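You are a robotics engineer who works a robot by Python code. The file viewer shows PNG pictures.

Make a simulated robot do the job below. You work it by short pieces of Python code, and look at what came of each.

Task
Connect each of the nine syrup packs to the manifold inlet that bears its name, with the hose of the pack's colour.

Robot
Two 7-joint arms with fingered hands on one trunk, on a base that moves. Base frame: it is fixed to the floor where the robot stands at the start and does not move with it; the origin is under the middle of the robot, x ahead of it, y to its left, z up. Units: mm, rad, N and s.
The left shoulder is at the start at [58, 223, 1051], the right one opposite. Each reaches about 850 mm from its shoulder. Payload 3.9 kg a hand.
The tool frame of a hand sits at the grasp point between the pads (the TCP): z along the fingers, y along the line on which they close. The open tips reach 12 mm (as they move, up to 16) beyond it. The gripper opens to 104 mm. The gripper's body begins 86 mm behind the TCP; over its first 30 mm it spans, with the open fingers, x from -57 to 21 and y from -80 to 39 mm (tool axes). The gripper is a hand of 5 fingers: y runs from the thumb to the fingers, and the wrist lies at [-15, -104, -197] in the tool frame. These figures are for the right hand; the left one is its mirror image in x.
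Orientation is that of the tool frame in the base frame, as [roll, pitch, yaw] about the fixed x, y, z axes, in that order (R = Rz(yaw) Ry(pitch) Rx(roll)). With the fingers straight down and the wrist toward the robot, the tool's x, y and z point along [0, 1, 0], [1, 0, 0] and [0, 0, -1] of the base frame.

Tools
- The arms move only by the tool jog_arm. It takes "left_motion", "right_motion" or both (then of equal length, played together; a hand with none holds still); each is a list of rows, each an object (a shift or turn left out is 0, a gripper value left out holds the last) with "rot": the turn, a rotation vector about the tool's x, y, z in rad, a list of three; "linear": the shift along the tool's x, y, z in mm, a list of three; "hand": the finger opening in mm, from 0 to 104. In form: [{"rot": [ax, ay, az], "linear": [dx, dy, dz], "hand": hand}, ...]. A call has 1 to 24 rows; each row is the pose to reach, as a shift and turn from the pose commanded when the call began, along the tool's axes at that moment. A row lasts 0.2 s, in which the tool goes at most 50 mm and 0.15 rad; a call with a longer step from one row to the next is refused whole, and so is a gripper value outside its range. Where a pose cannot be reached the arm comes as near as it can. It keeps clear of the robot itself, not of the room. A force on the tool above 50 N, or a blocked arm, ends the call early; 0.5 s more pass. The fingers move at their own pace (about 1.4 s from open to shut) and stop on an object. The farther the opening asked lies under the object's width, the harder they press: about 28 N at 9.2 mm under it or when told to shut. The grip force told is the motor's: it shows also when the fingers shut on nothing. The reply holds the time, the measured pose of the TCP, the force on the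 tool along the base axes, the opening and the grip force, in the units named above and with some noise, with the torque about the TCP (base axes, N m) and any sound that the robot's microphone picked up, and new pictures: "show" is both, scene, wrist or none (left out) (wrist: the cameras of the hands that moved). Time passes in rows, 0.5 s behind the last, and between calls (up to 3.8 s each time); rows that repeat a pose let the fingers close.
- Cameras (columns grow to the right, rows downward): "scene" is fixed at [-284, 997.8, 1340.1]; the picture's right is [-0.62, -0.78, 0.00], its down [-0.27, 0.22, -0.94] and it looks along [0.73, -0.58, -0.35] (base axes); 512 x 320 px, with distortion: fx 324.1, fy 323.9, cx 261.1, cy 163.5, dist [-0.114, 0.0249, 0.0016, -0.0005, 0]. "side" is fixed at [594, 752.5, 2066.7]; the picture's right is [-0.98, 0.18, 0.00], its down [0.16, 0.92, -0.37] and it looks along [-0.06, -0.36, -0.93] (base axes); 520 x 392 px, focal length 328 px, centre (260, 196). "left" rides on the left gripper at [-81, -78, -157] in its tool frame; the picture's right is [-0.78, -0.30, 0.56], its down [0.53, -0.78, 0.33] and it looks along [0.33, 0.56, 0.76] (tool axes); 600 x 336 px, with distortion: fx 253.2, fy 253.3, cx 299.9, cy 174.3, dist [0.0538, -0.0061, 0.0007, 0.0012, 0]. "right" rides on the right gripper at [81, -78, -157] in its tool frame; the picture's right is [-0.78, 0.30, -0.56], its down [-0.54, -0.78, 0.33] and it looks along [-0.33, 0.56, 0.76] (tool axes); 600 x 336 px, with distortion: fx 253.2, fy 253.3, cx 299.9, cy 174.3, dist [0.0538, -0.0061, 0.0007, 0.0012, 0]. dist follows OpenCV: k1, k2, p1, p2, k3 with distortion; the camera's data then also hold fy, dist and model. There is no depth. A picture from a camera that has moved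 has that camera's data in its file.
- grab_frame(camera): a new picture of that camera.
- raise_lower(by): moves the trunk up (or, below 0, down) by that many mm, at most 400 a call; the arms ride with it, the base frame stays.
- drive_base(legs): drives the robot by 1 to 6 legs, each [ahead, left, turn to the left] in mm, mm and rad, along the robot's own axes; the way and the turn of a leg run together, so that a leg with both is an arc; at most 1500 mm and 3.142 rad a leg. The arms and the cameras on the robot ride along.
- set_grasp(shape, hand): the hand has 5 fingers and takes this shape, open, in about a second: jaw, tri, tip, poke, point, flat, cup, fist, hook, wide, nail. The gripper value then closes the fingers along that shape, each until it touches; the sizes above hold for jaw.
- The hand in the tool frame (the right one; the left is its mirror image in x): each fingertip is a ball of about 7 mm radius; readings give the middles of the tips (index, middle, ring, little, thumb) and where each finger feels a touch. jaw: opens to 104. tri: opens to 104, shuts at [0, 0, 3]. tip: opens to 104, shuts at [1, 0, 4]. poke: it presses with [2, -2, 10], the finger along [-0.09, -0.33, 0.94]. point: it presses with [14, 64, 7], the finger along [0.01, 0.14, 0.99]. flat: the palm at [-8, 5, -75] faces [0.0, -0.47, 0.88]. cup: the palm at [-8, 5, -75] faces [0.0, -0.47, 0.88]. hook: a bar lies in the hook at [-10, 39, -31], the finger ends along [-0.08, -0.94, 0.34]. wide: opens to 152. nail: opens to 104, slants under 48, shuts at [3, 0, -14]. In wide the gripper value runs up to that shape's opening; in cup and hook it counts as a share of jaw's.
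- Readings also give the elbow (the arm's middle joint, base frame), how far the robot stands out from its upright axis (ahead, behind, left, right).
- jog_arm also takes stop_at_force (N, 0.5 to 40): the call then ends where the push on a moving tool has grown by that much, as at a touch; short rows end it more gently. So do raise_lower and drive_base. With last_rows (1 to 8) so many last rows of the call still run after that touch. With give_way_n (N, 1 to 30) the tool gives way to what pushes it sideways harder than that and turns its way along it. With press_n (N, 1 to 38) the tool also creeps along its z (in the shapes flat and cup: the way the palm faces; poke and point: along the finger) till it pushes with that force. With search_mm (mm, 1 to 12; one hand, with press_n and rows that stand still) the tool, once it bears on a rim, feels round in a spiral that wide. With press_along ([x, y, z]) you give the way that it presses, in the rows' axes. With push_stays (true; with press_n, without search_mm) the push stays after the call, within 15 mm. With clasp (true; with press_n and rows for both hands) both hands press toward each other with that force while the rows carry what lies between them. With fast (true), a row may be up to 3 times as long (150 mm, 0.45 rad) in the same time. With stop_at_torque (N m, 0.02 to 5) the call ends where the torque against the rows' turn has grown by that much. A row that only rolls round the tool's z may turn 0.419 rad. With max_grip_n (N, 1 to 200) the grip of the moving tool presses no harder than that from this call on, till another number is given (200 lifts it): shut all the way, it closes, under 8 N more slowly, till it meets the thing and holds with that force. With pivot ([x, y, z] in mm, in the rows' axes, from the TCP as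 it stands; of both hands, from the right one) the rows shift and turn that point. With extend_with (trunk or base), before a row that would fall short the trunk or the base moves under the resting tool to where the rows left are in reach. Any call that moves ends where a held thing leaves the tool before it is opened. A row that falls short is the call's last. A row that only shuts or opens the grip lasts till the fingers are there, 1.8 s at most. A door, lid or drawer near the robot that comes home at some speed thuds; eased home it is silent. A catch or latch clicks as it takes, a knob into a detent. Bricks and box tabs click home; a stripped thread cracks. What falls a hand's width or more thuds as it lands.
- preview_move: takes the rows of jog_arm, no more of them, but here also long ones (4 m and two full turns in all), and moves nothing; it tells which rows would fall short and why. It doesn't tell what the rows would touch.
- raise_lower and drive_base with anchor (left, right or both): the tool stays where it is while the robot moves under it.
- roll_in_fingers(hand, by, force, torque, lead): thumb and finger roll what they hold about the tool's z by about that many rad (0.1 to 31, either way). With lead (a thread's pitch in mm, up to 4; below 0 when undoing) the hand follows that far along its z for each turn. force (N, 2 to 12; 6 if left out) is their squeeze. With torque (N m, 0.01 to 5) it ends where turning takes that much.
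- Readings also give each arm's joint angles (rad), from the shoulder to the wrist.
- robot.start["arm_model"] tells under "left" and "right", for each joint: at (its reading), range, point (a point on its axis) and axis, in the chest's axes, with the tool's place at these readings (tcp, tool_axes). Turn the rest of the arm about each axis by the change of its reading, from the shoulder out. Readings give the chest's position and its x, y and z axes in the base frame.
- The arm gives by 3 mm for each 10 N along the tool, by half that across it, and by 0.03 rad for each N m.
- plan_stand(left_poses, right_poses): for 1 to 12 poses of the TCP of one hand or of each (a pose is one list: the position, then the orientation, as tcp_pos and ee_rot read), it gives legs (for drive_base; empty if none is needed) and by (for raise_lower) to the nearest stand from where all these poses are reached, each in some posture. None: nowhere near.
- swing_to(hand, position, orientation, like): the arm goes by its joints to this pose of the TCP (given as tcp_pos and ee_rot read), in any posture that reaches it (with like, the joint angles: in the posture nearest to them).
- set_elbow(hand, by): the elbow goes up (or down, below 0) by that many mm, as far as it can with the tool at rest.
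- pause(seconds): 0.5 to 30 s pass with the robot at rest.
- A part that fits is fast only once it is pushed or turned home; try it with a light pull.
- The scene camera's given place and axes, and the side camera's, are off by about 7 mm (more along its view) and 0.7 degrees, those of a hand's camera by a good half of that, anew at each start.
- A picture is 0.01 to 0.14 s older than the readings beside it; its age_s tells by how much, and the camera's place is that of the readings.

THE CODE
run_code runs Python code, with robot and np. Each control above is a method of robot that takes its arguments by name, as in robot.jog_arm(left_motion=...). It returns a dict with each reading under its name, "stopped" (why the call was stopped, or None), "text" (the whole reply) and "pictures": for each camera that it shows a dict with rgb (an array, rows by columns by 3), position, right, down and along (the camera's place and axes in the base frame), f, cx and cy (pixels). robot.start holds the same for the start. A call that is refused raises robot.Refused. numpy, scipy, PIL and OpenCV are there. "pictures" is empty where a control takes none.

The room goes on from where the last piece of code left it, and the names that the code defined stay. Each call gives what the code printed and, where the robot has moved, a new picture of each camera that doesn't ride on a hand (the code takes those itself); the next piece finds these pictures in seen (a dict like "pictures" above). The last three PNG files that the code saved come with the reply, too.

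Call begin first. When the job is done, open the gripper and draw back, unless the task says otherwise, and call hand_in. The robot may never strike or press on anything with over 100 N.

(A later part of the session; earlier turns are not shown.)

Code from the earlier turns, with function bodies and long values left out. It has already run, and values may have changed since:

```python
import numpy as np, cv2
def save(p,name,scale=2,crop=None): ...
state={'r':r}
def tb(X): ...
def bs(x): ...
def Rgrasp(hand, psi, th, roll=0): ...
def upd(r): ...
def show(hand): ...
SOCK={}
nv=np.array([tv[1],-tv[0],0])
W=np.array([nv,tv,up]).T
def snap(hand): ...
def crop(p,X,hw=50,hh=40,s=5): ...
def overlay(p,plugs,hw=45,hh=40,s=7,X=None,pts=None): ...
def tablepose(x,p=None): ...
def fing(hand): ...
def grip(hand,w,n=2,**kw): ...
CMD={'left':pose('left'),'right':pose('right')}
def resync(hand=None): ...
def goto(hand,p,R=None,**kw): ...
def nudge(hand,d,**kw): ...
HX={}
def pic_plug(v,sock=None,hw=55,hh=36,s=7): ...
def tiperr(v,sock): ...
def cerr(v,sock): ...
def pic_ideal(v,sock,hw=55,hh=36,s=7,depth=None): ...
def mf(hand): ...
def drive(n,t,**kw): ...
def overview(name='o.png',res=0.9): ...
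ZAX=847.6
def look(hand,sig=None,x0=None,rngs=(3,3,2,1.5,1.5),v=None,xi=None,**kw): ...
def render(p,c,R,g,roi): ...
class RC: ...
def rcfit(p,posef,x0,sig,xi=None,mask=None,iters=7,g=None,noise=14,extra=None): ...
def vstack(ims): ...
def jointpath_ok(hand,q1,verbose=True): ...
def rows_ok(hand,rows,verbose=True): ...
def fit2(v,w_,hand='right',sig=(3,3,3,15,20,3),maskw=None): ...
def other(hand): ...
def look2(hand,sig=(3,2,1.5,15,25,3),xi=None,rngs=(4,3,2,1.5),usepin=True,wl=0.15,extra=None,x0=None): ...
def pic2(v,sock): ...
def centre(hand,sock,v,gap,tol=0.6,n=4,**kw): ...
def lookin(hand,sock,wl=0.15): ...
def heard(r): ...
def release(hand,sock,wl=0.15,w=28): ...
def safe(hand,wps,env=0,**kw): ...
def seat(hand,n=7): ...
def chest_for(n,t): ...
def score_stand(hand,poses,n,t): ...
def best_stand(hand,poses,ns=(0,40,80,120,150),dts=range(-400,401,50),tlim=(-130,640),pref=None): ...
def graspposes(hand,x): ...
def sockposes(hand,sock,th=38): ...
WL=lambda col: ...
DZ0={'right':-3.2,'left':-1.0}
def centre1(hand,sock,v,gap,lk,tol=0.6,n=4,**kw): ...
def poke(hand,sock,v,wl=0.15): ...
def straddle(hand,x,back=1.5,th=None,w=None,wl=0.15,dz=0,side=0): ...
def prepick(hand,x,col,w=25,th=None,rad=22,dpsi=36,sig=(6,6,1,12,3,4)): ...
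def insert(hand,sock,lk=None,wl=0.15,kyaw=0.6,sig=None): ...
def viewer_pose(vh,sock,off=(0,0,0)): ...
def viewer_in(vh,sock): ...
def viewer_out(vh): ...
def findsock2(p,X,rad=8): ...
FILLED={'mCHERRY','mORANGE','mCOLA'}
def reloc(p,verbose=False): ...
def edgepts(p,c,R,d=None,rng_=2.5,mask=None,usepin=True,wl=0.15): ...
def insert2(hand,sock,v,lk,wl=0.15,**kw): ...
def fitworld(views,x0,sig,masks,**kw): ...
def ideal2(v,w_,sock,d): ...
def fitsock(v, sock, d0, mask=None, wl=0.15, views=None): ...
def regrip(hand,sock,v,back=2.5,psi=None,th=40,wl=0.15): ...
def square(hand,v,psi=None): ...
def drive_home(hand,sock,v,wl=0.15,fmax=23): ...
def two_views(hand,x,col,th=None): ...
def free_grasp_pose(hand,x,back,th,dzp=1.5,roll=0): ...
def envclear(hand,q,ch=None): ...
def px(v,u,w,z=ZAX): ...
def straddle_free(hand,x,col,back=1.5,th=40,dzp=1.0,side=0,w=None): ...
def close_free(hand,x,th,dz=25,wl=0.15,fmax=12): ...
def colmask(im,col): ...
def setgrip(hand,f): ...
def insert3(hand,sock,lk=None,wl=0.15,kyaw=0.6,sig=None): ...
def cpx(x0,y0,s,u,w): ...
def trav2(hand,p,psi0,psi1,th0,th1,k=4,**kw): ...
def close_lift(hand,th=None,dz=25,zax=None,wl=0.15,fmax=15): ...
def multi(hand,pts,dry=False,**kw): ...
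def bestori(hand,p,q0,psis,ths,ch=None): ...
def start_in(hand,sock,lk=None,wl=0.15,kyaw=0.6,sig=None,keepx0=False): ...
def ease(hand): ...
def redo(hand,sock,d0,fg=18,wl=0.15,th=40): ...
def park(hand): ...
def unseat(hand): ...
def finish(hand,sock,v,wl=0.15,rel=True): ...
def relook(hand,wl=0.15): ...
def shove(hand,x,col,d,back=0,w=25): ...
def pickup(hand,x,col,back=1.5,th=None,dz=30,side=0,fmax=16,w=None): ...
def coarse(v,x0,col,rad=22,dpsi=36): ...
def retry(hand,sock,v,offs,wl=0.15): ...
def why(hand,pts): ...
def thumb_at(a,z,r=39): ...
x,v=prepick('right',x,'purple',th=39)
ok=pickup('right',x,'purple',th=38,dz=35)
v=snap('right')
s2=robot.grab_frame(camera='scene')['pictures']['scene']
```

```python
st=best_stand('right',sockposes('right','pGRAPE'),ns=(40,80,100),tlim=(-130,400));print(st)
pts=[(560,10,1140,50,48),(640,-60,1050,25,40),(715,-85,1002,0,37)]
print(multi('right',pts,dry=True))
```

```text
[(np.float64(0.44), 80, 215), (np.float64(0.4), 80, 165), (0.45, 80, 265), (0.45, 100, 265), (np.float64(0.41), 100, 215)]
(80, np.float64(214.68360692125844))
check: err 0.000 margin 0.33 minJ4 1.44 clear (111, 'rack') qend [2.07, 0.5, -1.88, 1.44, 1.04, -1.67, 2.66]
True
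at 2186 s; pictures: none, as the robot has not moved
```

```python
drive(80,205,anchor='right')
multi('right',pts,step=15,hold=2,stop_at_force=3);show('right');fing('right')
v=relook('right')
save(overlay(v,[v['plug']],110,80,4),'a.png',1);s=overview('b.png')
```

```text
base [ 79.  206.4   0. ] -0.56
check: err 0.000 margin 0.29 minJ4 1.62 clear (111, 'rack') qend [2.07, 0.66, -1.83, 1.62, 0.98, -1.72, 2.65]
right tcp [ 716.3  -84.7 1001.8] q [2.04, 0.667, -1.81, 1.614, 0.962, -1.723, 2.649] elbow [ 383.8 -208.1 1159.3] F [-0.7 -0.7  0.4] w 14.1 g 7.2 t 2204.2
t 2204.2 w 14.1 g 7.2 idx [0.7, 13.3, 3.5] th [1.3, -14.8, 3.4] touch [[0.9, 7.9, 4.0], None, None, None, [0.9, -9.0, 3.1]]
ns 1 inhand [ 1.1  0.1 -3.   1.3  3.5  0. ] fit 0.09 98 | tip [747.8 -82.4 997.7] yaw 1.1 pitch 0.9
at 2204 s; pictures: scene, side, a.png, b.png
```

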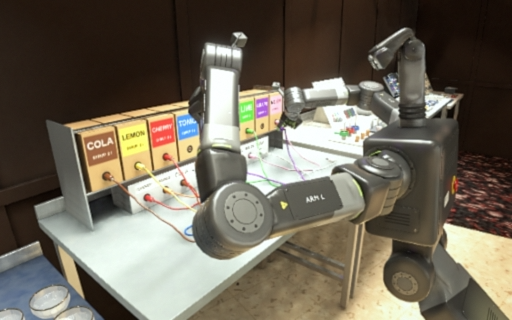

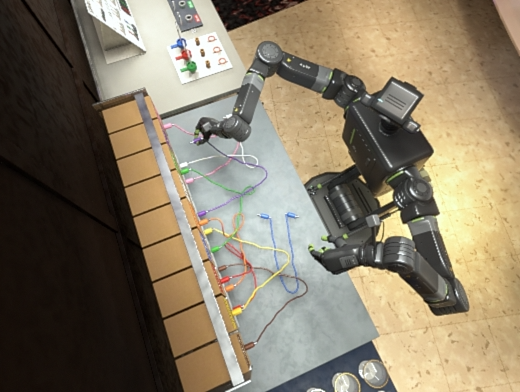

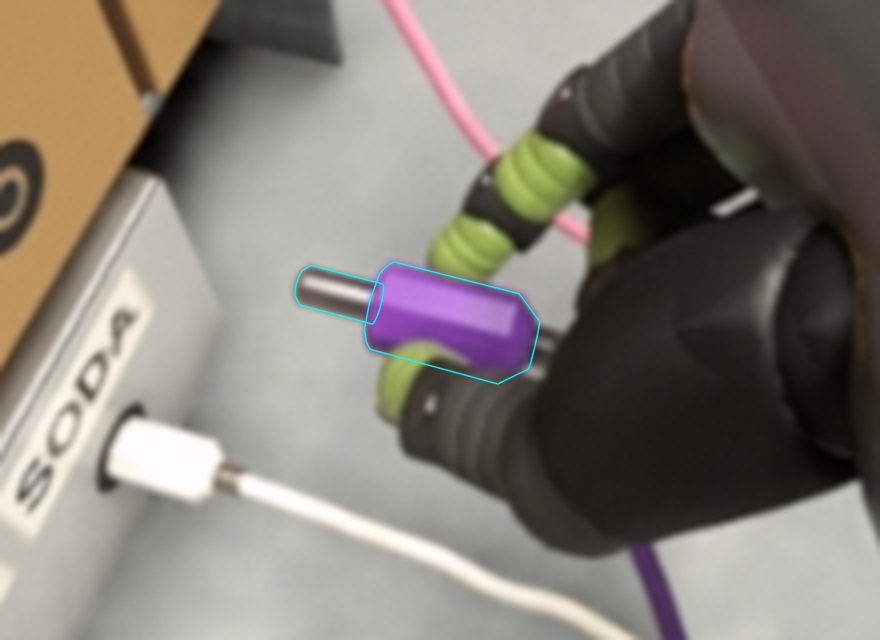

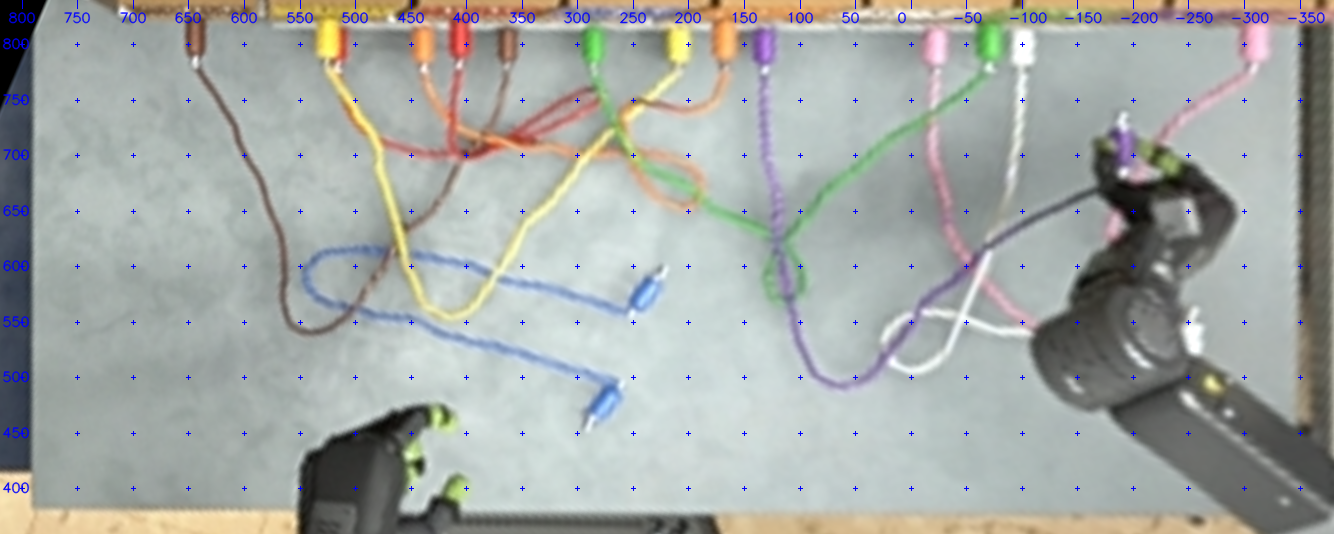

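```python
print(DZ0,HX['right'])
HX['right'][2]=-2.6
v,ok=start_in('right','pGRAPE');print(ok)
```

```text
{'right': -3.2, 'left': -1.0} [ 1.1  0.1 -3.   1.3  3.5  0. ]
check: err 0.000 margin 0.32 minJ4 1.13 clear (29, 'rack') qend [1.97, 0.45, -1.81, 1.13, 0.96, -1.55, 2.46]
ns 1 inhand [ 1.1  0.3 -2.7  0.6  3.1 -0.1] fit 0.1 95 | tip [804.2 -83.9 995.2] yaw 0.0 pitch -0.4
  err [13.  -1.4 -1. ]
ns 1 inhand [ 1.   0.3 -2.7  0.2  2.2 -0.1] fit 0.12 86 | tip [812.4 -85.2 993.2] yaw -0.5 pitch -1.6
  err [ 4.7 -0.2  1. ]
ns 1 inhand [ 1.   0.3 -2.8  0.1  2.1 -0.1] fit 0.12 85 | tip [812.7 -85.  993.6] yaw -0.6 pitch -1.6
  err [ 4.5 -0.3  0.6]
ns 1 inhand [ 1.   0.3 -2.8 -0.1  1.8 -0.1] fit 0.11 86 | tip [812.5 -85.8 993.3] yaw -0.7 pitch -1.9
  err [4.6 0.5 1. ]
ns 1 inhand [ 1.   0.3 -2.7  0.   1.9 -0.2] fit 0.11 84 | tip [812.1 -85.2 996.3] yaw -0.6 pitch -1.6
STOPPED: stopped in row 9 (right hand): the force on the tool changed by as much as was asked; the commanded pose now lies on the row's line, as far along as the tool got
right tcp [ 787.   -85.7 1001.4] q [1.988, 0.504, -1.803, 1.236, 0.958, -1.595, 2.489] elbow [ 413.2 -156.4 1149. ] F [-2.4  0.4  0.7] w 13.4 g 10.7 t 2211.7
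ns 0 inhand [ 0.6  0.5 -2.9 -2.3  1.8 -0.2] fit 0.21 51 | tip [817.2 -86.5 994. ] yaw -3.0 pitch -1.8
tip err [0.  1.2 0.2] centre err [29.1 -0.3 -0.7]
False
at 2212 s; pictures: scene, side, a.png
```

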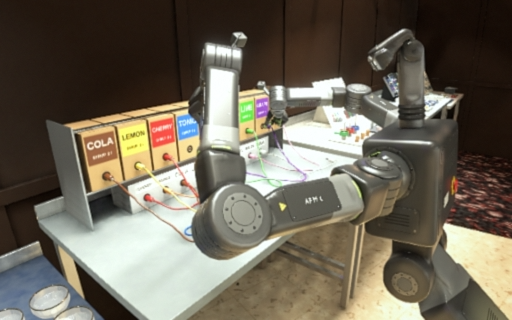

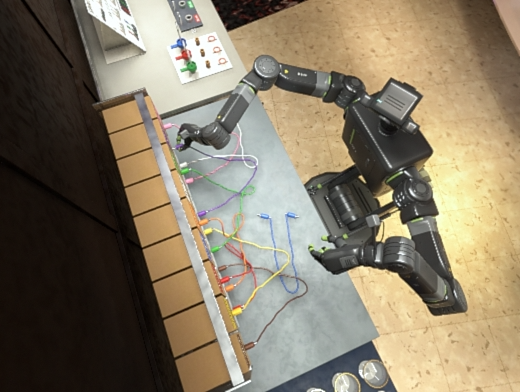

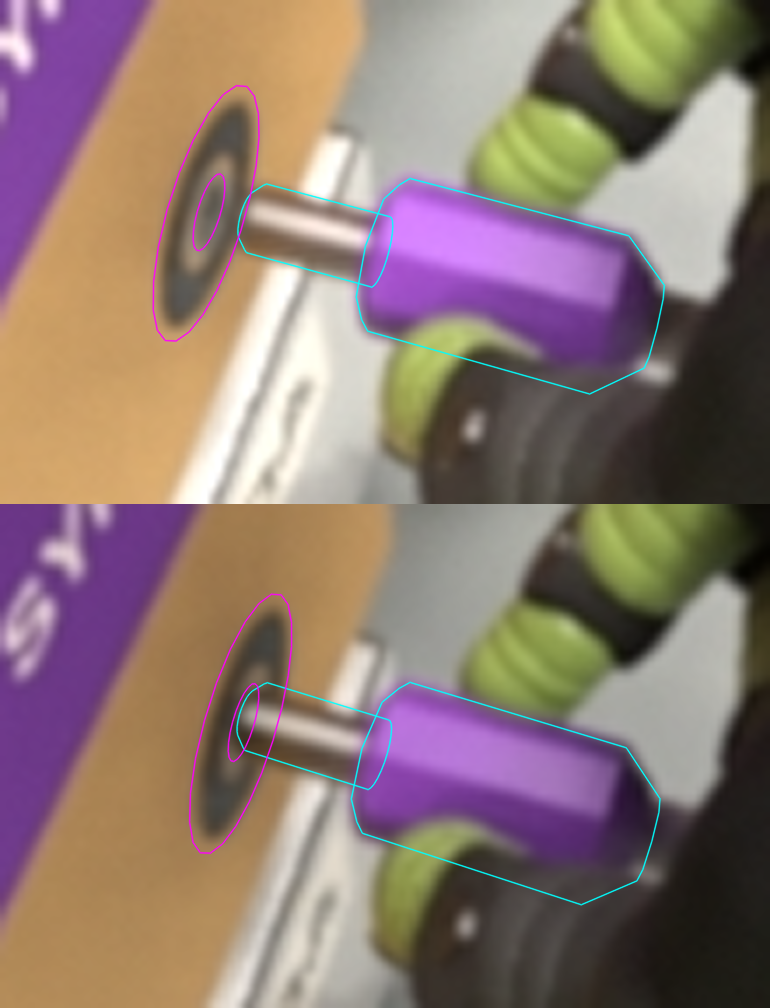

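```python
v,ok=retry('right','pGRAPE',v,[(0,0),(0.7,1.3),(-0.7,-1.3)]);print(ok)
save(pic_plug(v,'pGRAPE'),'a.png',1)
```

```text
ns 1 inhand [ 1.5  0.3 -2.9 -3.7  2.1 -0.6] fit 0.13 80 | tip [813.6 -85.9 995.9] yaw -4.4 pitch -1.4
  err [ 3.5  0.6 -1.7]
STOPPED: stopped in row 7 (right hand): the force on the tool changed by as much as was asked; the commanded pose now lies on the row's line, as far along as the tool got
  !! off target 4.0 0.0
right tcp [786.7 -85.1 999.8] q [1.984, 0.504, -1.798, 1.234, 0.953, -1.597, 2.487] elbow [ 413.3 -160.6 1148.4] F [-2.2 -0.4 -0.3] w 14.0 g 10.5 t 2215.0
ns 0 inhand [ 0.3  0.3 -3.  -3.2  1.8 -0.7] fit 0.13 48 | tip [818.6 -86.2 994.4] yaw -3.9 pitch -1.8
tip err [-1.4  0.9 -0.2]
ns 1 inhand [ 0.8  0.5 -3.  -1.9  0.8 -1.1] fit 0.12 79 | tip [813.6 -83.4 994.9] yaw -2.6 pitch -2.8
  err [ 3.5 -2.  -0.6]
STOPPED: stopped in row 7 (right hand): the force on the tool changed by as much as was asked; the commanded pose now lies on the row's line, as far along as the tool got
  !! off target 4.3 0.003
right tcp [ 786.2  -84.4 1002.6] q [1.983, 0.499, -1.791, 1.229, 0.951, -1.604, 2.484] elbow [ 411.8 -158.2 1148.8] F [-2.8 -0.5 -0.4] w 14.5 g 11.6 t 2218.4
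ns 0 inhand [ 0.5  0.2 -3.1 -2.6  0.6 -1.2] fit 0.06 48 | tip [819.1 -84.5 996. ] yaw -3.2 pitch -2.9
tip err [-1.9 -0.8 -1.8]
ns 1 inhand [ 1.3  0.5 -3.2 -4.6  0.2 -1.6] fit 0.11 79 | tip [815.1 -86.1 990.9] yaw -5.2 pitch -3.4
  err [2.1 0.8 3.3]
right tcp [ 787.9  -85.6 1000.5] q [1.976, 0.501, -1.785, 1.227, 0.944, -1.6, 2.482] elbow [ 412.5 -159.2 1147.5] F [-1.2 -0.8 -1.2] w 12.5 g 7.2 t 2222.2
ns 1 inhand [ 0.9  0.4 -3.2 -5.2 -0.2 -1.6] fit 0.21 49 | tip [819.1 -88.  991.4] yaw -5.9 pitch -3.9
tip err [-1.9  2.7  2.8]
False
at 2222 s; pictures: scene, side, a.png
```

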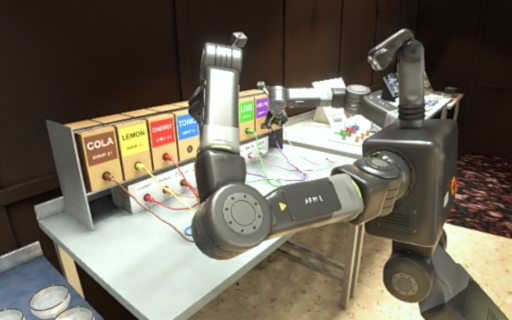

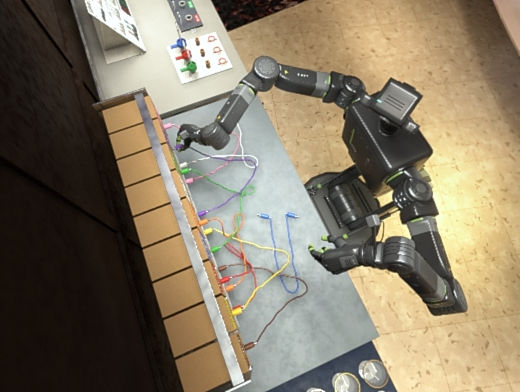

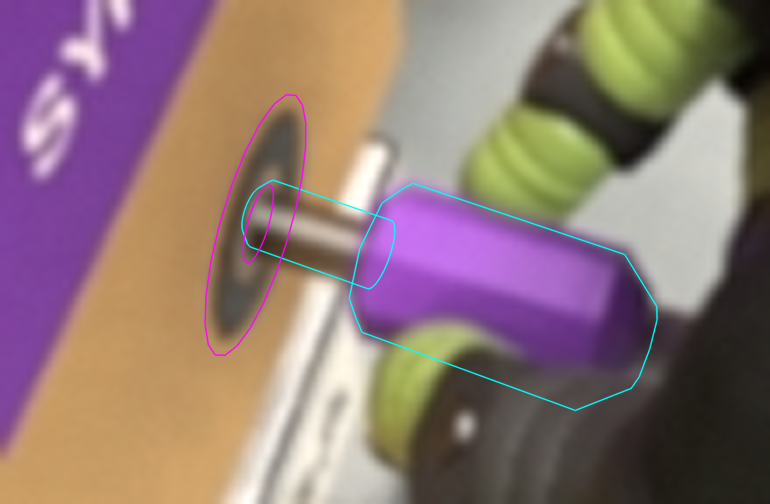

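```python
r=nudge('right',[3.5,0,0],step=1,hold=2,stop_at_force=3);show('right');print(mf('right'))
v=look('right',x0=HX['right'].copy(),sig=(2,1,.4,4,1.5,1),rngs=(3,2,1.5,1.5),usepin=False);print(tiperr(v,'pGRAPE'),cerr(v,'pGRAPE'))
save(pic_plug(v,'pGRAPE'),'a.png',1)
```

```text
STOPPED: stopped in row 6 (right hand): the force on the tool changed by as much as was asked; the commanded pose now lies on the row's line, as far along as the tool got
right tcp [ 792.   -85.7 1000.4] q [1.97, 0.49, -1.784, 1.201, 0.942, -1.592, 2.471] elbow [ 416.4 -156.4 1143.4] F [-1.9 -1.  -1.4] w 12.2 g 16.0 t 2224.2
[-3.5 -1.1 -0.3]
ns 0 inhand [ 0.6 -0.4 -3.2 -2.9 -0.7 -1.7] fit 0.22 48 | tip [823.5 -88.6 991.5] yaw -3.7 pitch -4.3
[-6.4  3.3  2.7] [22.7  1.4  0.5]
at 2224 s; pictures: scene, side, a.png
```

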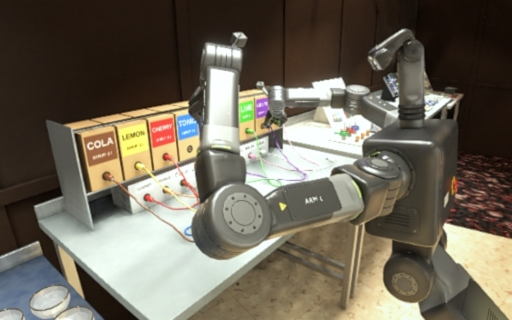

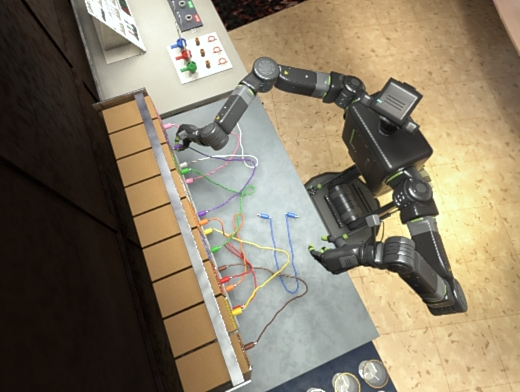

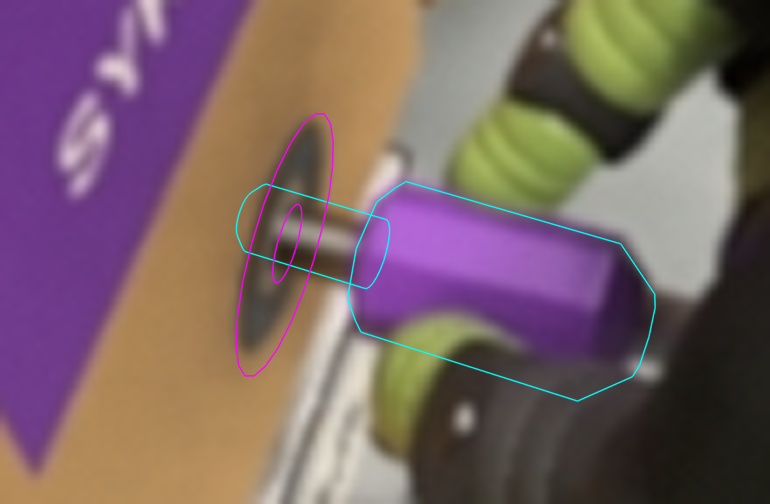

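```python
def push_blind(hand,sock,wl=0.15,fmax=20,n=12):
    snapd=False
    for i in range(n):
        f=mf(hand);ft=state['r'][hand+'_fingertips']
        if f[0]<-fmax or abs(ft[0][0]-ft[4][0])>7: print('limit');break
        lat=np.clip(0.25*f[1:],-0.8,0.8)
        r=nudge(hand,[2.5 if f[0]>-12 else 2,lat[0],lat[1]],step=1,hold=3)
        snapd=snapd or any('snap' in l for l in heard(r))
        v=lookin(hand,sock,wl);ft=r[hand+'_fingertips'];print('     tips x',ft[0][0],ft[4][0])
        if snapd or r.get('stopped'):break
    return v,snapd
v,sn=push_blind('right','pGRAPE');print(sn)
save(pic_ideal(v,'pGRAPE'),'a.png',1)
```

```text
in: inhand [ 0.8  0.2 -2.7  2.6  0.6 -0.7] fit 0.24 48 centre err [20.4  1.  -1.3] yaw 1.8 pitch -3.0 F [-3.6 -0.8 -0.5] g 15.9
     tips x 2.7 0.8
  in: inhand [ 0.7  0.4 -2.7  2.8 -1.6 -1. ] fit 0.29 48 centre err [19.   1.2 -2.1] yaw 2.2 pitch -5.3 F [-4.2 -0.7 -0.8] g 15.7
     tips x 2.7 0.8
  in: inhand [ 0.4  0.3 -2.7  1.5  1.6 -0.9] fit 0.27 50 centre err [17.3  0.7 -0.9] yaw 0.8 pitch -2.1 F [-7.8  0.3 -0.5] g 16.6
     tips x 1.0 0.8
  !! off target 4.4 0.003
  in: inhand [ 0.1  0.5 -2.7  1.6  0.7 -0.8] fit 0.29 49 centre err [17.   0.7 -1.2] yaw 0.8 pitch -3.1 F [-9.5  0.7 -1.4] g 16.2
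     tips x 1.0 0.8
  !! off target 4.7 0.005
  in: inhand [-0.5  0.5 -2.7 -0.3  3.3 -0.2] fit 0.19 49 centre err [16.5 -0.2 -0.2] yaw -1.0 pitch -0.5 F [-13.7   0.6  -1.1] g 15.7
     tips x 1.0 0.8
  >> heard: snap
  in: inhand [ 0.2  0.5 -2.6 -0.3  5.8 -0.4] fit 0.08 50 centre err [11.1  0.1  0.3] yaw -1.0 pitch 2.0 F [-10.5   0.2  -2.2] g 16.0
     tips x 1.0 0.8
True
at 2232 s; pictures: scene, side, a.png
```

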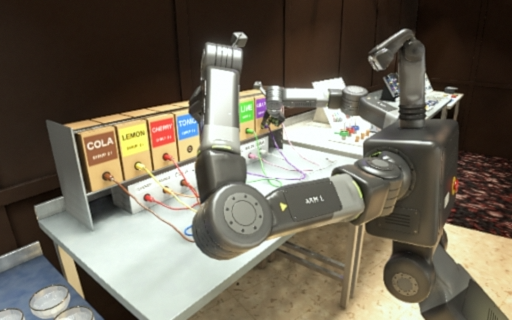

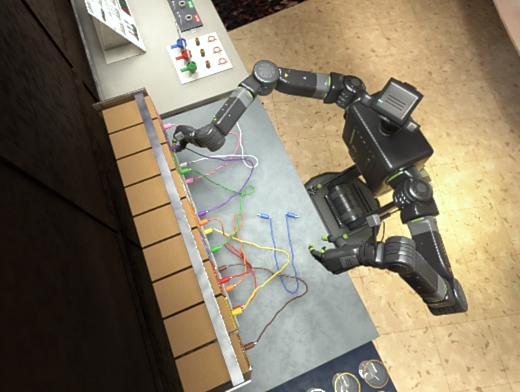

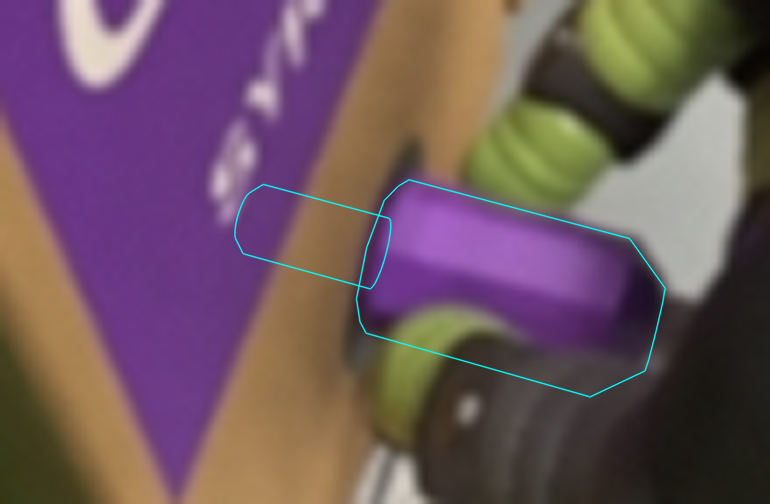

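```python
FILLED.add('pGRAPE')
v,done=release('right','pGRAPE');print(done)
save(pic_ideal(v,'pGRAPE'),'a.png',1)
if done:
    multi('right',[(690,-85,1075,5,38),(620,-80,1110,35,40)],step=20,stop_at_force=4)
    park('right');show('right')
    s=overview('b.png')
```

```text
in: inhand [ 1.4  3.9 -2.8 -8.4 -5.   1. ] fit 0.23 52 centre err [14.8 -2.6 -2.3] yaw -9.1 pitch -8.3 F [ 3.8 -1.1  3.8] g 15.5
pull test [ 3.8 -1.1  3.8] NOT HELD?
False
at 2238 s; pictures: scene, side, a.png
```

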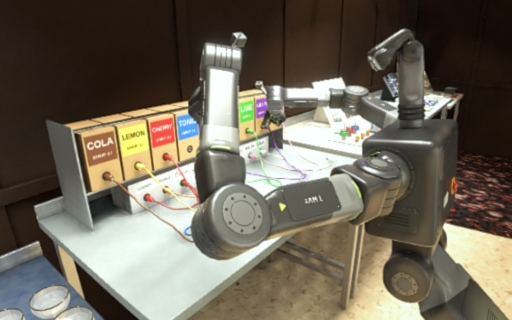

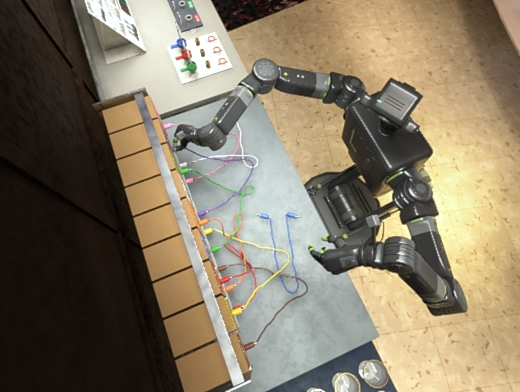

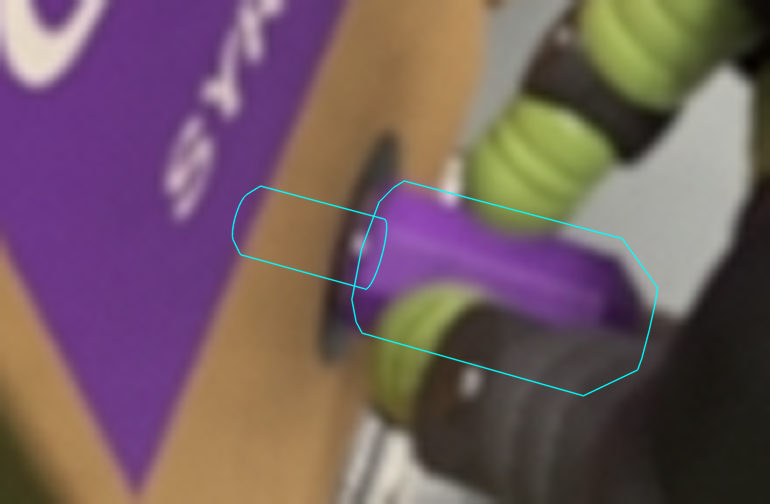

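```python
nudge('right',[1.5,0,1],hold=1);grip('right',28,2);fing('right');resync('right')
upd(robot.pause(seconds=0.5))
v1=reloc(snap('right'))
nudge('right',[-14,0,22],step=8);nudge('right',[-30,0,10],step=12,hold=2)
v2=reloc(snap('right'));print(v1['nsock'],v2['nsock'])
ideal=(SOCK['pGRAPE']-13.2*nv,W)
save(np.hstack([overlay(z,[ideal],45,36,7) for z in (v1,v2)]),'a.png',1)
```

```text
t 2240.4 w 31.4 g 0.1 idx [0.1, 20.3, 3.7] th [1.2, -21.9, 3.3] touch None
0 0
at 2244 s; pictures: scene, side, a.png
```

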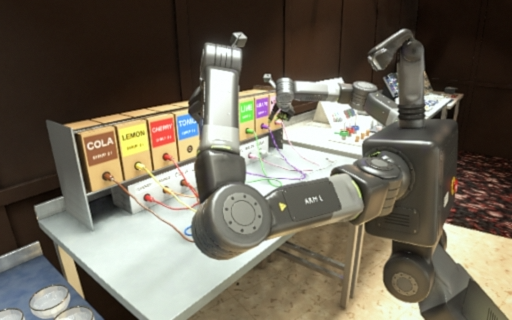

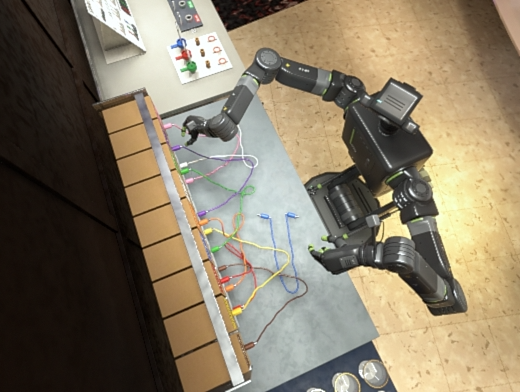

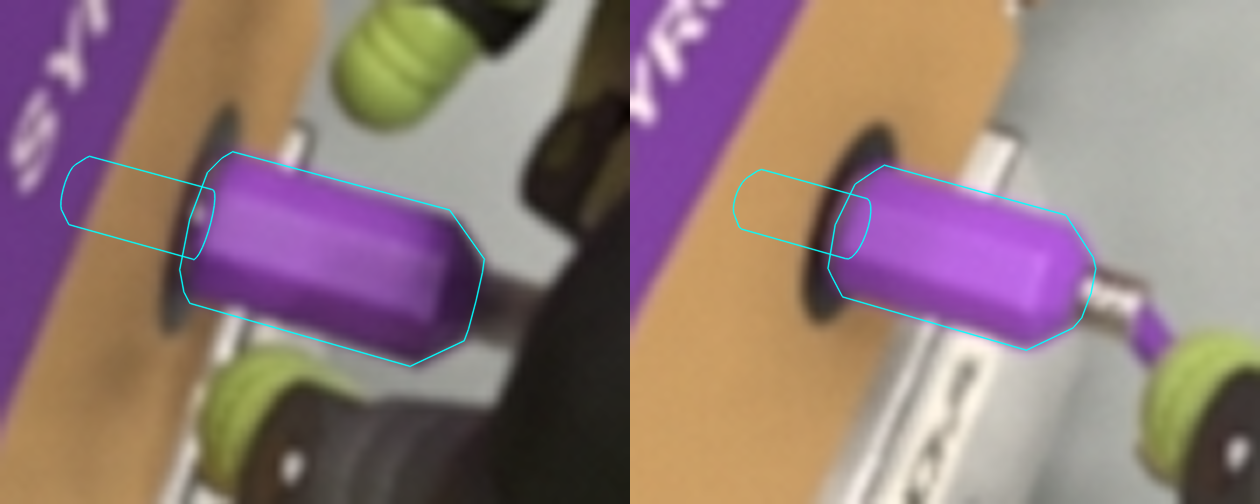

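```python
def graze(hand,sock,dn=-22,dz=36,dt=None):
    s=1 if hand=='left' else -1
    dt=-s*18 if dt is None else dt
    p=tb(SOCK[sock])+[dn,dt,dz]
    goto(hand,bs(p+[-25,0,10]),Rgrasp(hand,0,38),step=20,stop_at_force=3)
    goto(hand,bs(p),step=8,hold=2,stop_at_force=3)
    v=snap(hand);nudge(hand,[-25,0,10],step=15);return v
vs={k:graze('right',k) for k in ('pGRAPE','pLIME','pMELON')}
save(np.hstack([crop(vs[k],SOCK[k]-13*nv,32,30,7)[0] for k in vs]),'a.png',1)
print([tb(vs[k]['position']) for k in vs])
```

```text
[array([ 766.9,   14.3, 1203.7]), array([ 767.4,  119.7, 1203.1]), array([ 766.7,  -91.1, 1203. ])]
at 2267 s; pictures: scene, side, a.png
```

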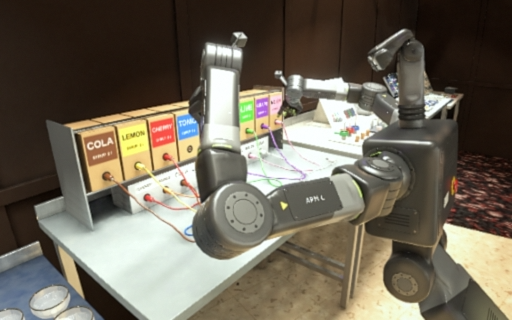

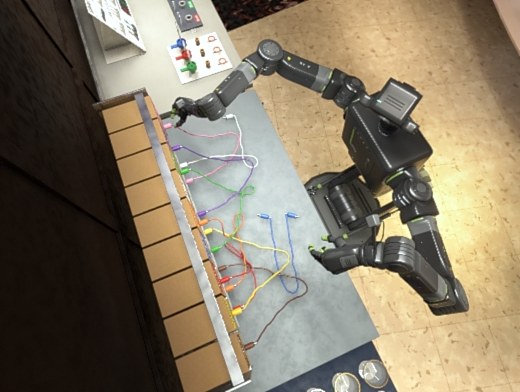

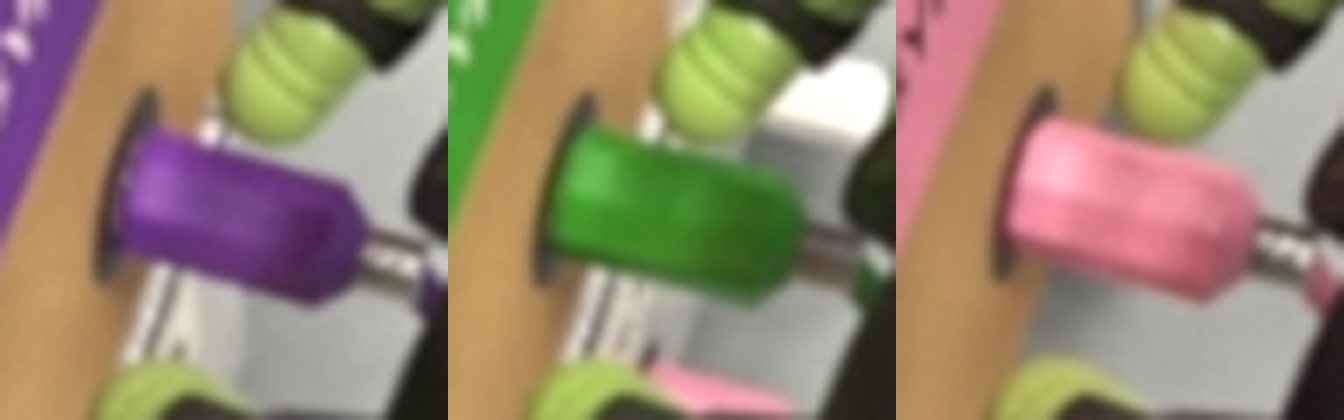

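```python
goto('right',bs([760,-85,1045]),Rgrasp('right',-3,40),step=20,w=28,stop_at_force=3)
goto('right',bs([792,-85,1018]),step=8,hold=2,stop_at_force=3)
v=reloc(snap('right'));print(v['nsock'])
v['plug']=(SOCK['pGRAPE']-14.7*nv,W)
im=[overlay(v,[v['plug']],55,36,7)]
setgrip_=grip('right',27,1,max_grip_n=17)
v=regrip('right','pGRAPE',v,th=40);show('right');print(mf('right'))
im.append(pic_ideal(v,'pGRAPE'));save(vstack(im),'a.png',1)
```

```text
0
regrip move [  5.4   1.2 -18.8]
regrip move [ 1.6 -0.1  0.2]
t 2279.6 w 10.0 g 17.5 idx [1.9, 11.9, 5.0] th [-0.1, -12.5, 2.1] touch [[0.7, 8.1, 4.7], None, None, None, [-1.3, -5.6, 3.5]]
  in: inhand [ 2.8  1.5 -2.3 -2.9 -5.4  0.3] fit 0.13 51 centre err [14.  -1.6 -1.5] yaw -6.2 pitch -5.6 F [-0.7 -2.5  1.8] g 17.5
right tcp [ 798.1  -85.3 1000.6] q [1.957, 0.478, -1.765, 1.197, 0.888, -1.609, 2.538] elbow [ 419.4 -150.6 1139.6] F [ 0.5 -2.1  2.5] w 10.0 g 17.5 t 2279.6
[-0.7 -2.5  1.8]
at 2280 s; pictures: scene, side, a.png
```

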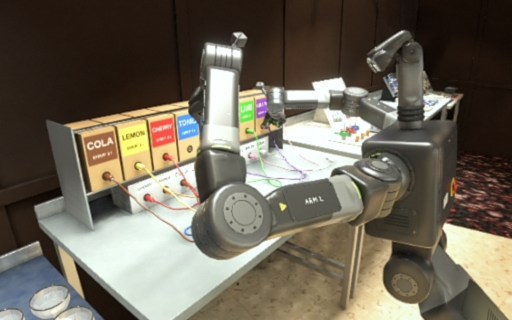

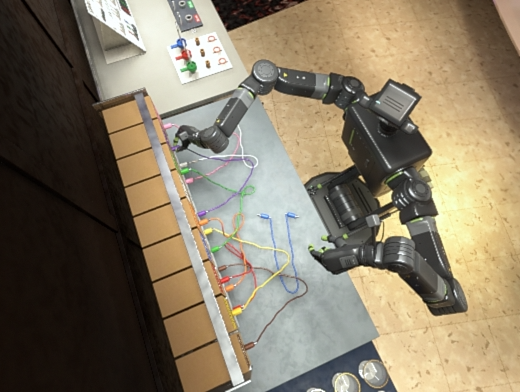

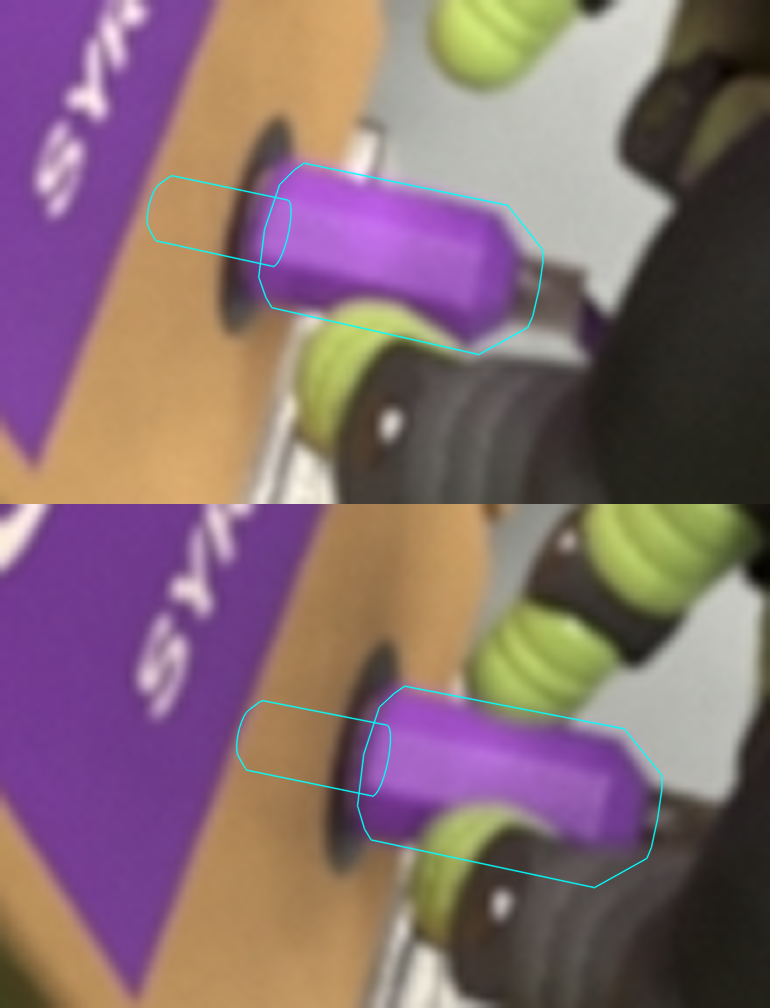

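```python
grip('right',26,2);nudge('right',[1,0,-2.5],step=1,hold=2);grip('right',0,2,max_grip_n=17);upd(robot.pause(seconds=0.5));fing('right');print(mf('right'))
for i in range(6):
    f=mf('right')
    if f[0]<-11.5:break
    lat=np.clip(0.25*f[1:],-0.7,0.7)
    r=nudge('right',[1.8,lat[0],lat[1]],step=1,hold=3);print(mf('right'),heard(r));fing('right');show('right')
v=lookin('right','pGRAPE');save(pic_ideal(v,'pGRAPE'),'a.png',1)
```

```text
t 2285.0 w 14.5 g 8.7 idx [0.8, 16.2, 4.2] th [-0.2, -11.7, 3.3] touch [[0.6, 10.7, 2.5], None, None, None, [1.3, -7.7, 2.9]]
[-0.   0.1  0.3]
[-2.8  0.1 -0. ] []
t 2286.2 w 14.1 g 17.2 idx [0.2, 15.3, 4.1] th [-0.2, -11.7, 3.3] touch [[2.1, 10.4, 2.0], None, None, None, [0.0, -7.4, 2.1]]
right tcp [800.2 -85.1 996.7] q [1.95, 0.469, -1.763, 1.18, 0.887, -1.6, 2.532] elbow [ 422.1 -150.5 1136.7] F [-2.8 -0.2  0.2] w 14.1 g 17.2 t 2286.2
[-6.6  0.3  0.3] []
t 2287.3 w 14.0 g 16.8 idx [0.2, 15.3, 4.1] th [-1.5, -12.4, 3.1] touch [[1.2, 11.0, 3.1], None, None, None, [-0.8, -6.7, 1.9]]
right tcp [801.6 -84.  998.1] q [1.946, 0.463, -1.775, 1.164, 0.895, -1.588, 2.532] elbow [ 421.  -147.6 1137.4] F [-6.1  0.1  0.9] w 14.0 g 16.8 t 2287.3
[-9.  -0.4  0. ] []
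t 2288.4 w 14.0 g 16.7 idx [0.2, 15.3, 4.1] th [-1.5, -10.1, 2.0] touch [[1.5, 10.5, 3.0], None, None, None, [-1.0, -5.7, 2.0]]
right tcp [802.7 -84.2 996.7] q [1.943, 0.456, -1.773, 1.154, 0.894, -1.588, 2.531] elbow [ 423.6 -141.8 1136. ] F [-9.1 -0.4 -0.6] w 14.0 g 16.7 t 2288.4
  !! off target 4.1 0.005
[-10.9  -0.1   0.5] []
t 2289.5 w 14.0 g 17.2 idx [0.2, 15.3, 4.1] th [-1.5, -10.1, 2.0] touch [[1.3, 10.7, 2.8], None, None, None, [-0.2, -6.2, 2.0]]
right tcp [803.2 -84.2 996.6] q [1.941, 0.452, -1.773, 1.147, 0.894, -1.585, 2.527] elbow [ 423.6 -141.8 1136. ] F [-11.3   0.   -0.2] w 14.0 g 17.2 t 2289.5
  !! off target 5.1 0.007
[-14.6   1.4   0. ] []
t 2290.6 w 14.0 g 16.3 idx [0.2, 15.3, 4.1] th [-1.5, -10.1, 2.0] touch [[1.1, 11.1, 2.5], None, None, None, [-1.3, -5.0, 2.4]]
right tcp [804.  -83.2 996.9] q [1.939, 0.449, -1.772, 1.138, 0.894, -1.583, 2.522] elbow [ 422.6 -144.6 1136.2] F [-14.9   1.   -1.3] w 14.0 g 16.3 t 2290.6
  in: inhand [ 0.9 -2.3 -2.1 12.   6.2 -0.8] fit 0.32 61 centre err [10.5  2.4  0.8] yaw 8.7 pitch 5.5 F [-14.6   1.4   0. ] g 16.3
at 2291 s; pictures: scene, side, a.png
```

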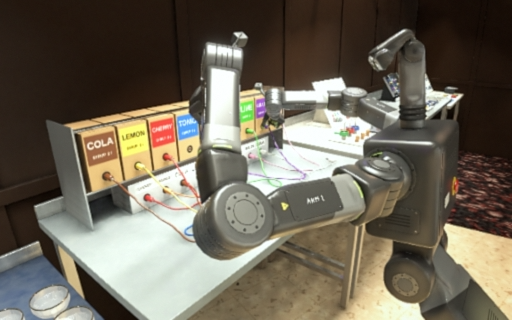

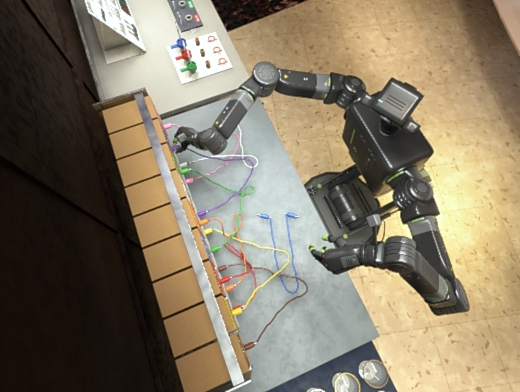

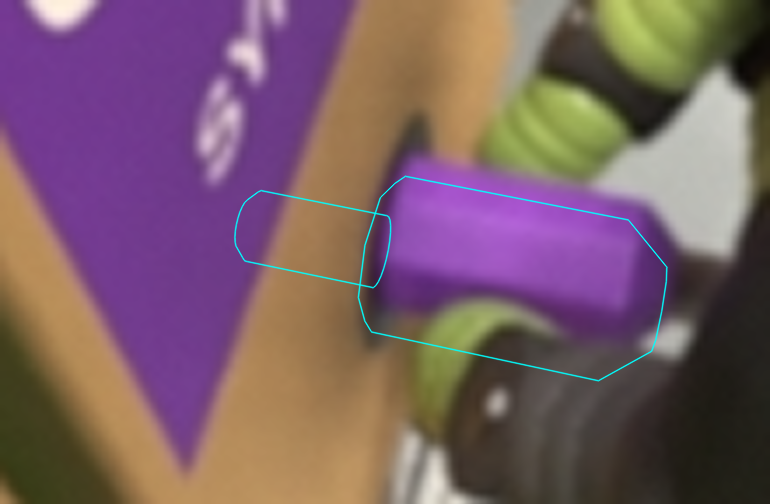

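```python
for i in range(8):
    f=mf('right')
    if f[0]>-1.5:break
    nudge('right',[-2.5 if f[0]<-6 else -1.0,*np.clip(0.2*f[1:],-.7,.7)],step=1,hold=3)
print(mf('right'));grip('right',28,2);resync('right')
nudge('right',[-12,0,28],step=8);nudge('right',[-25,0,15],step=15)
vs['pGRAPE']=graze('right','pGRAPE')
save(np.hstack([crop(vs[k],SOCK[k]-13*nv,32,30,7)[0] for k in vs]),'a.png',1)
```

```text
!! off target 3.9 0.007
[-0.9  0.7 -0.1]
at 2304 s; pictures: scene, side, a.png
```

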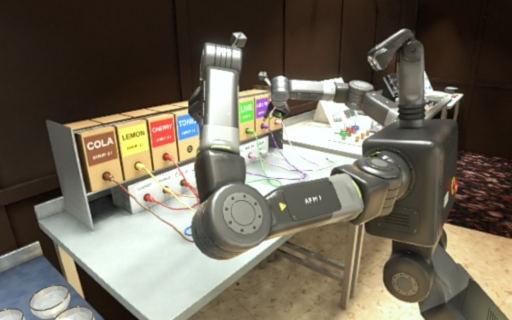

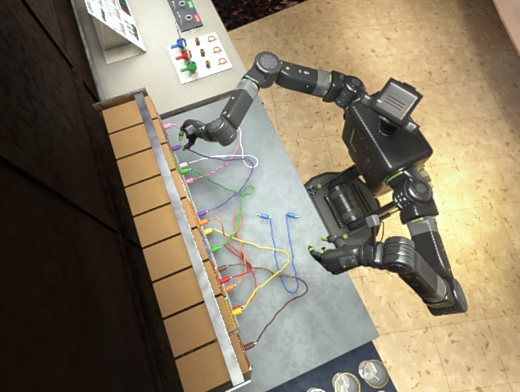

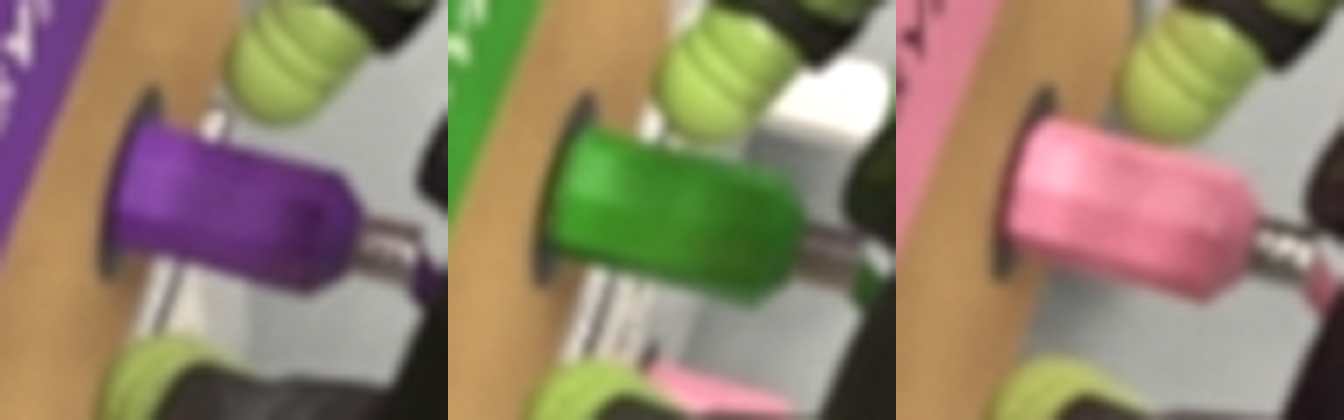

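```python
multi('right',[(690,-85,1075,5,38),(620,-80,1110,35,40)],step=20,stop_at_force=4)
park('right');show('right')
s=overview('b.png')
x=np.array([578,243,ZAX,-35,0,0.])
st=best_stand('left',graspposes('left',x),ns=(-40,0,40,80),pref=(50,-50));print(st)
```

```text
check: err 0.000 margin 0.21 minJ4 1.46 clear (113, 'rack') qend [2.22, 1.1, -1.56, 2.02, 1.14, -1.51, 2.08]
right tcp [ 507.3  -62.9 1169.1] q [2.257, 1.361, -1.332, 1.96, 1.85, -1.318, 1.14] elbow [ 199.2 -333.2 1120.4] F [-0.2 -0.1 -0.2] w 26.6 g 0.3 t 2315.2
[(np.float64(0.41), 40, -55), (np.float64(0.56), 0, -55), (np.float64(0.47), 40, -105), (np.float64(0.53), 0, -5), (np.float64(0.61), 0, -105)]
(40, np.float64(-55.17288495356732))
at 2315 s; pictures: scene, side, b.png
```

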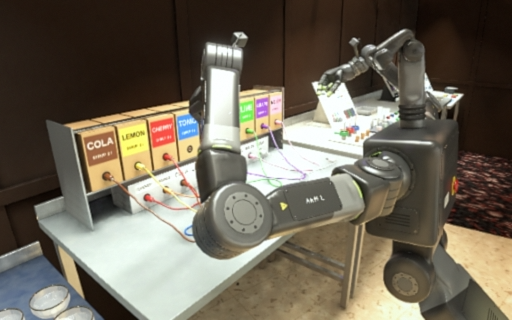

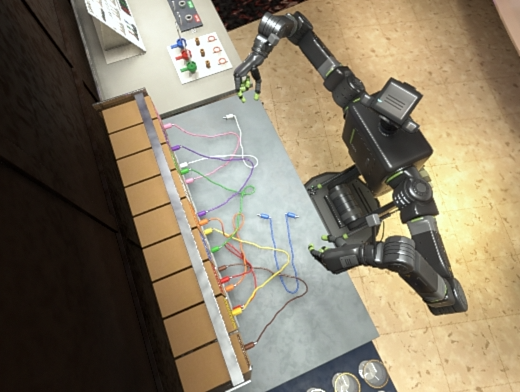

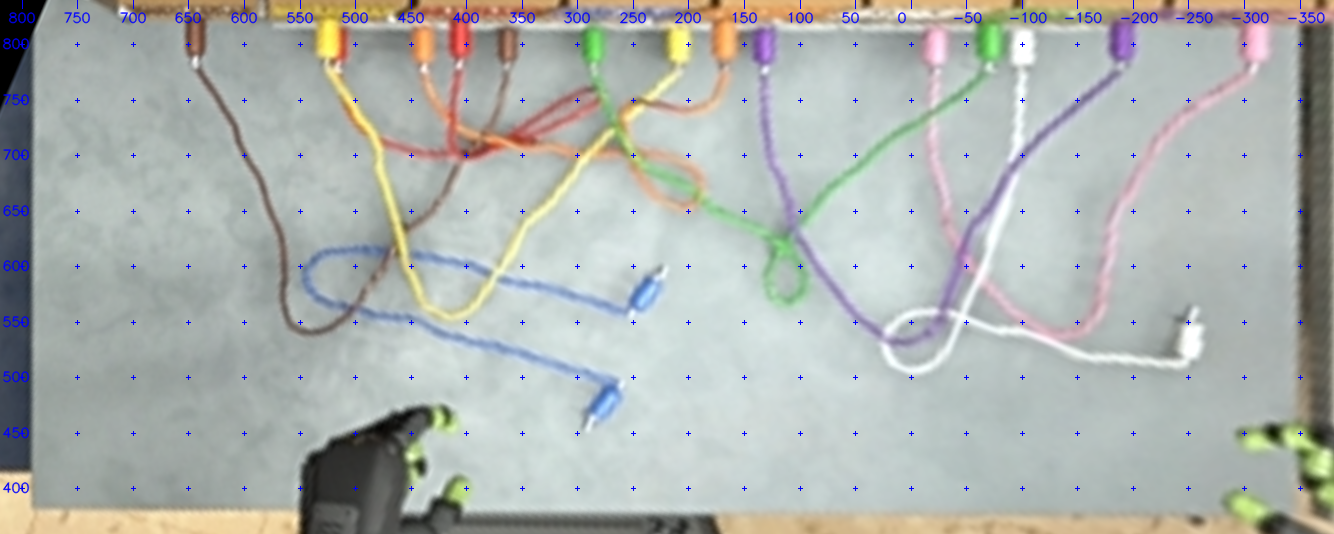

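```python
drive(25,-75);r=upd(robot.set_elbow(hand='left',by=40));resync();show('left')
x,v=prepick('left',x,'blue',th=39);print(x)
save(overlay(v,[tablepose(x)],110,80,5),'a.png',1)
```

```text
base [ 21.7 -74.    0. ] -0.39
left tcp [ 460.7  187.2 1167.4] q [1.957, 1.326, -1.005, 1.965, 1.787, -1.379, 1.173] elbow [ 169.4  463.3 1107.6] F [-0.2 -0.3  0.2] w 29.1 g 0.0 t 2319.0
left tcp [549.6 244.1 903. ] q [1.485, 1.33, -1.41, 2.227, 0.63, -1.244, 2.255] elbow [ 177.1  459.8 1053.1] F [ 0.   0.1 -0.6] w 22.0 g 0.0 t 2322.8
coarse [  0.9 582.  247.5 -35. ]
plug [580.9 248.1 847.5 -36.4  -0.7   0.7] [  0.1 100. ] sd [0.4 0.2 0.9 1.1 2.2 3.6]
[580.9 248.1 847.5 -36.4  -0.7   0.7]
at 2323 s; pictures: scene, side, a.png
```

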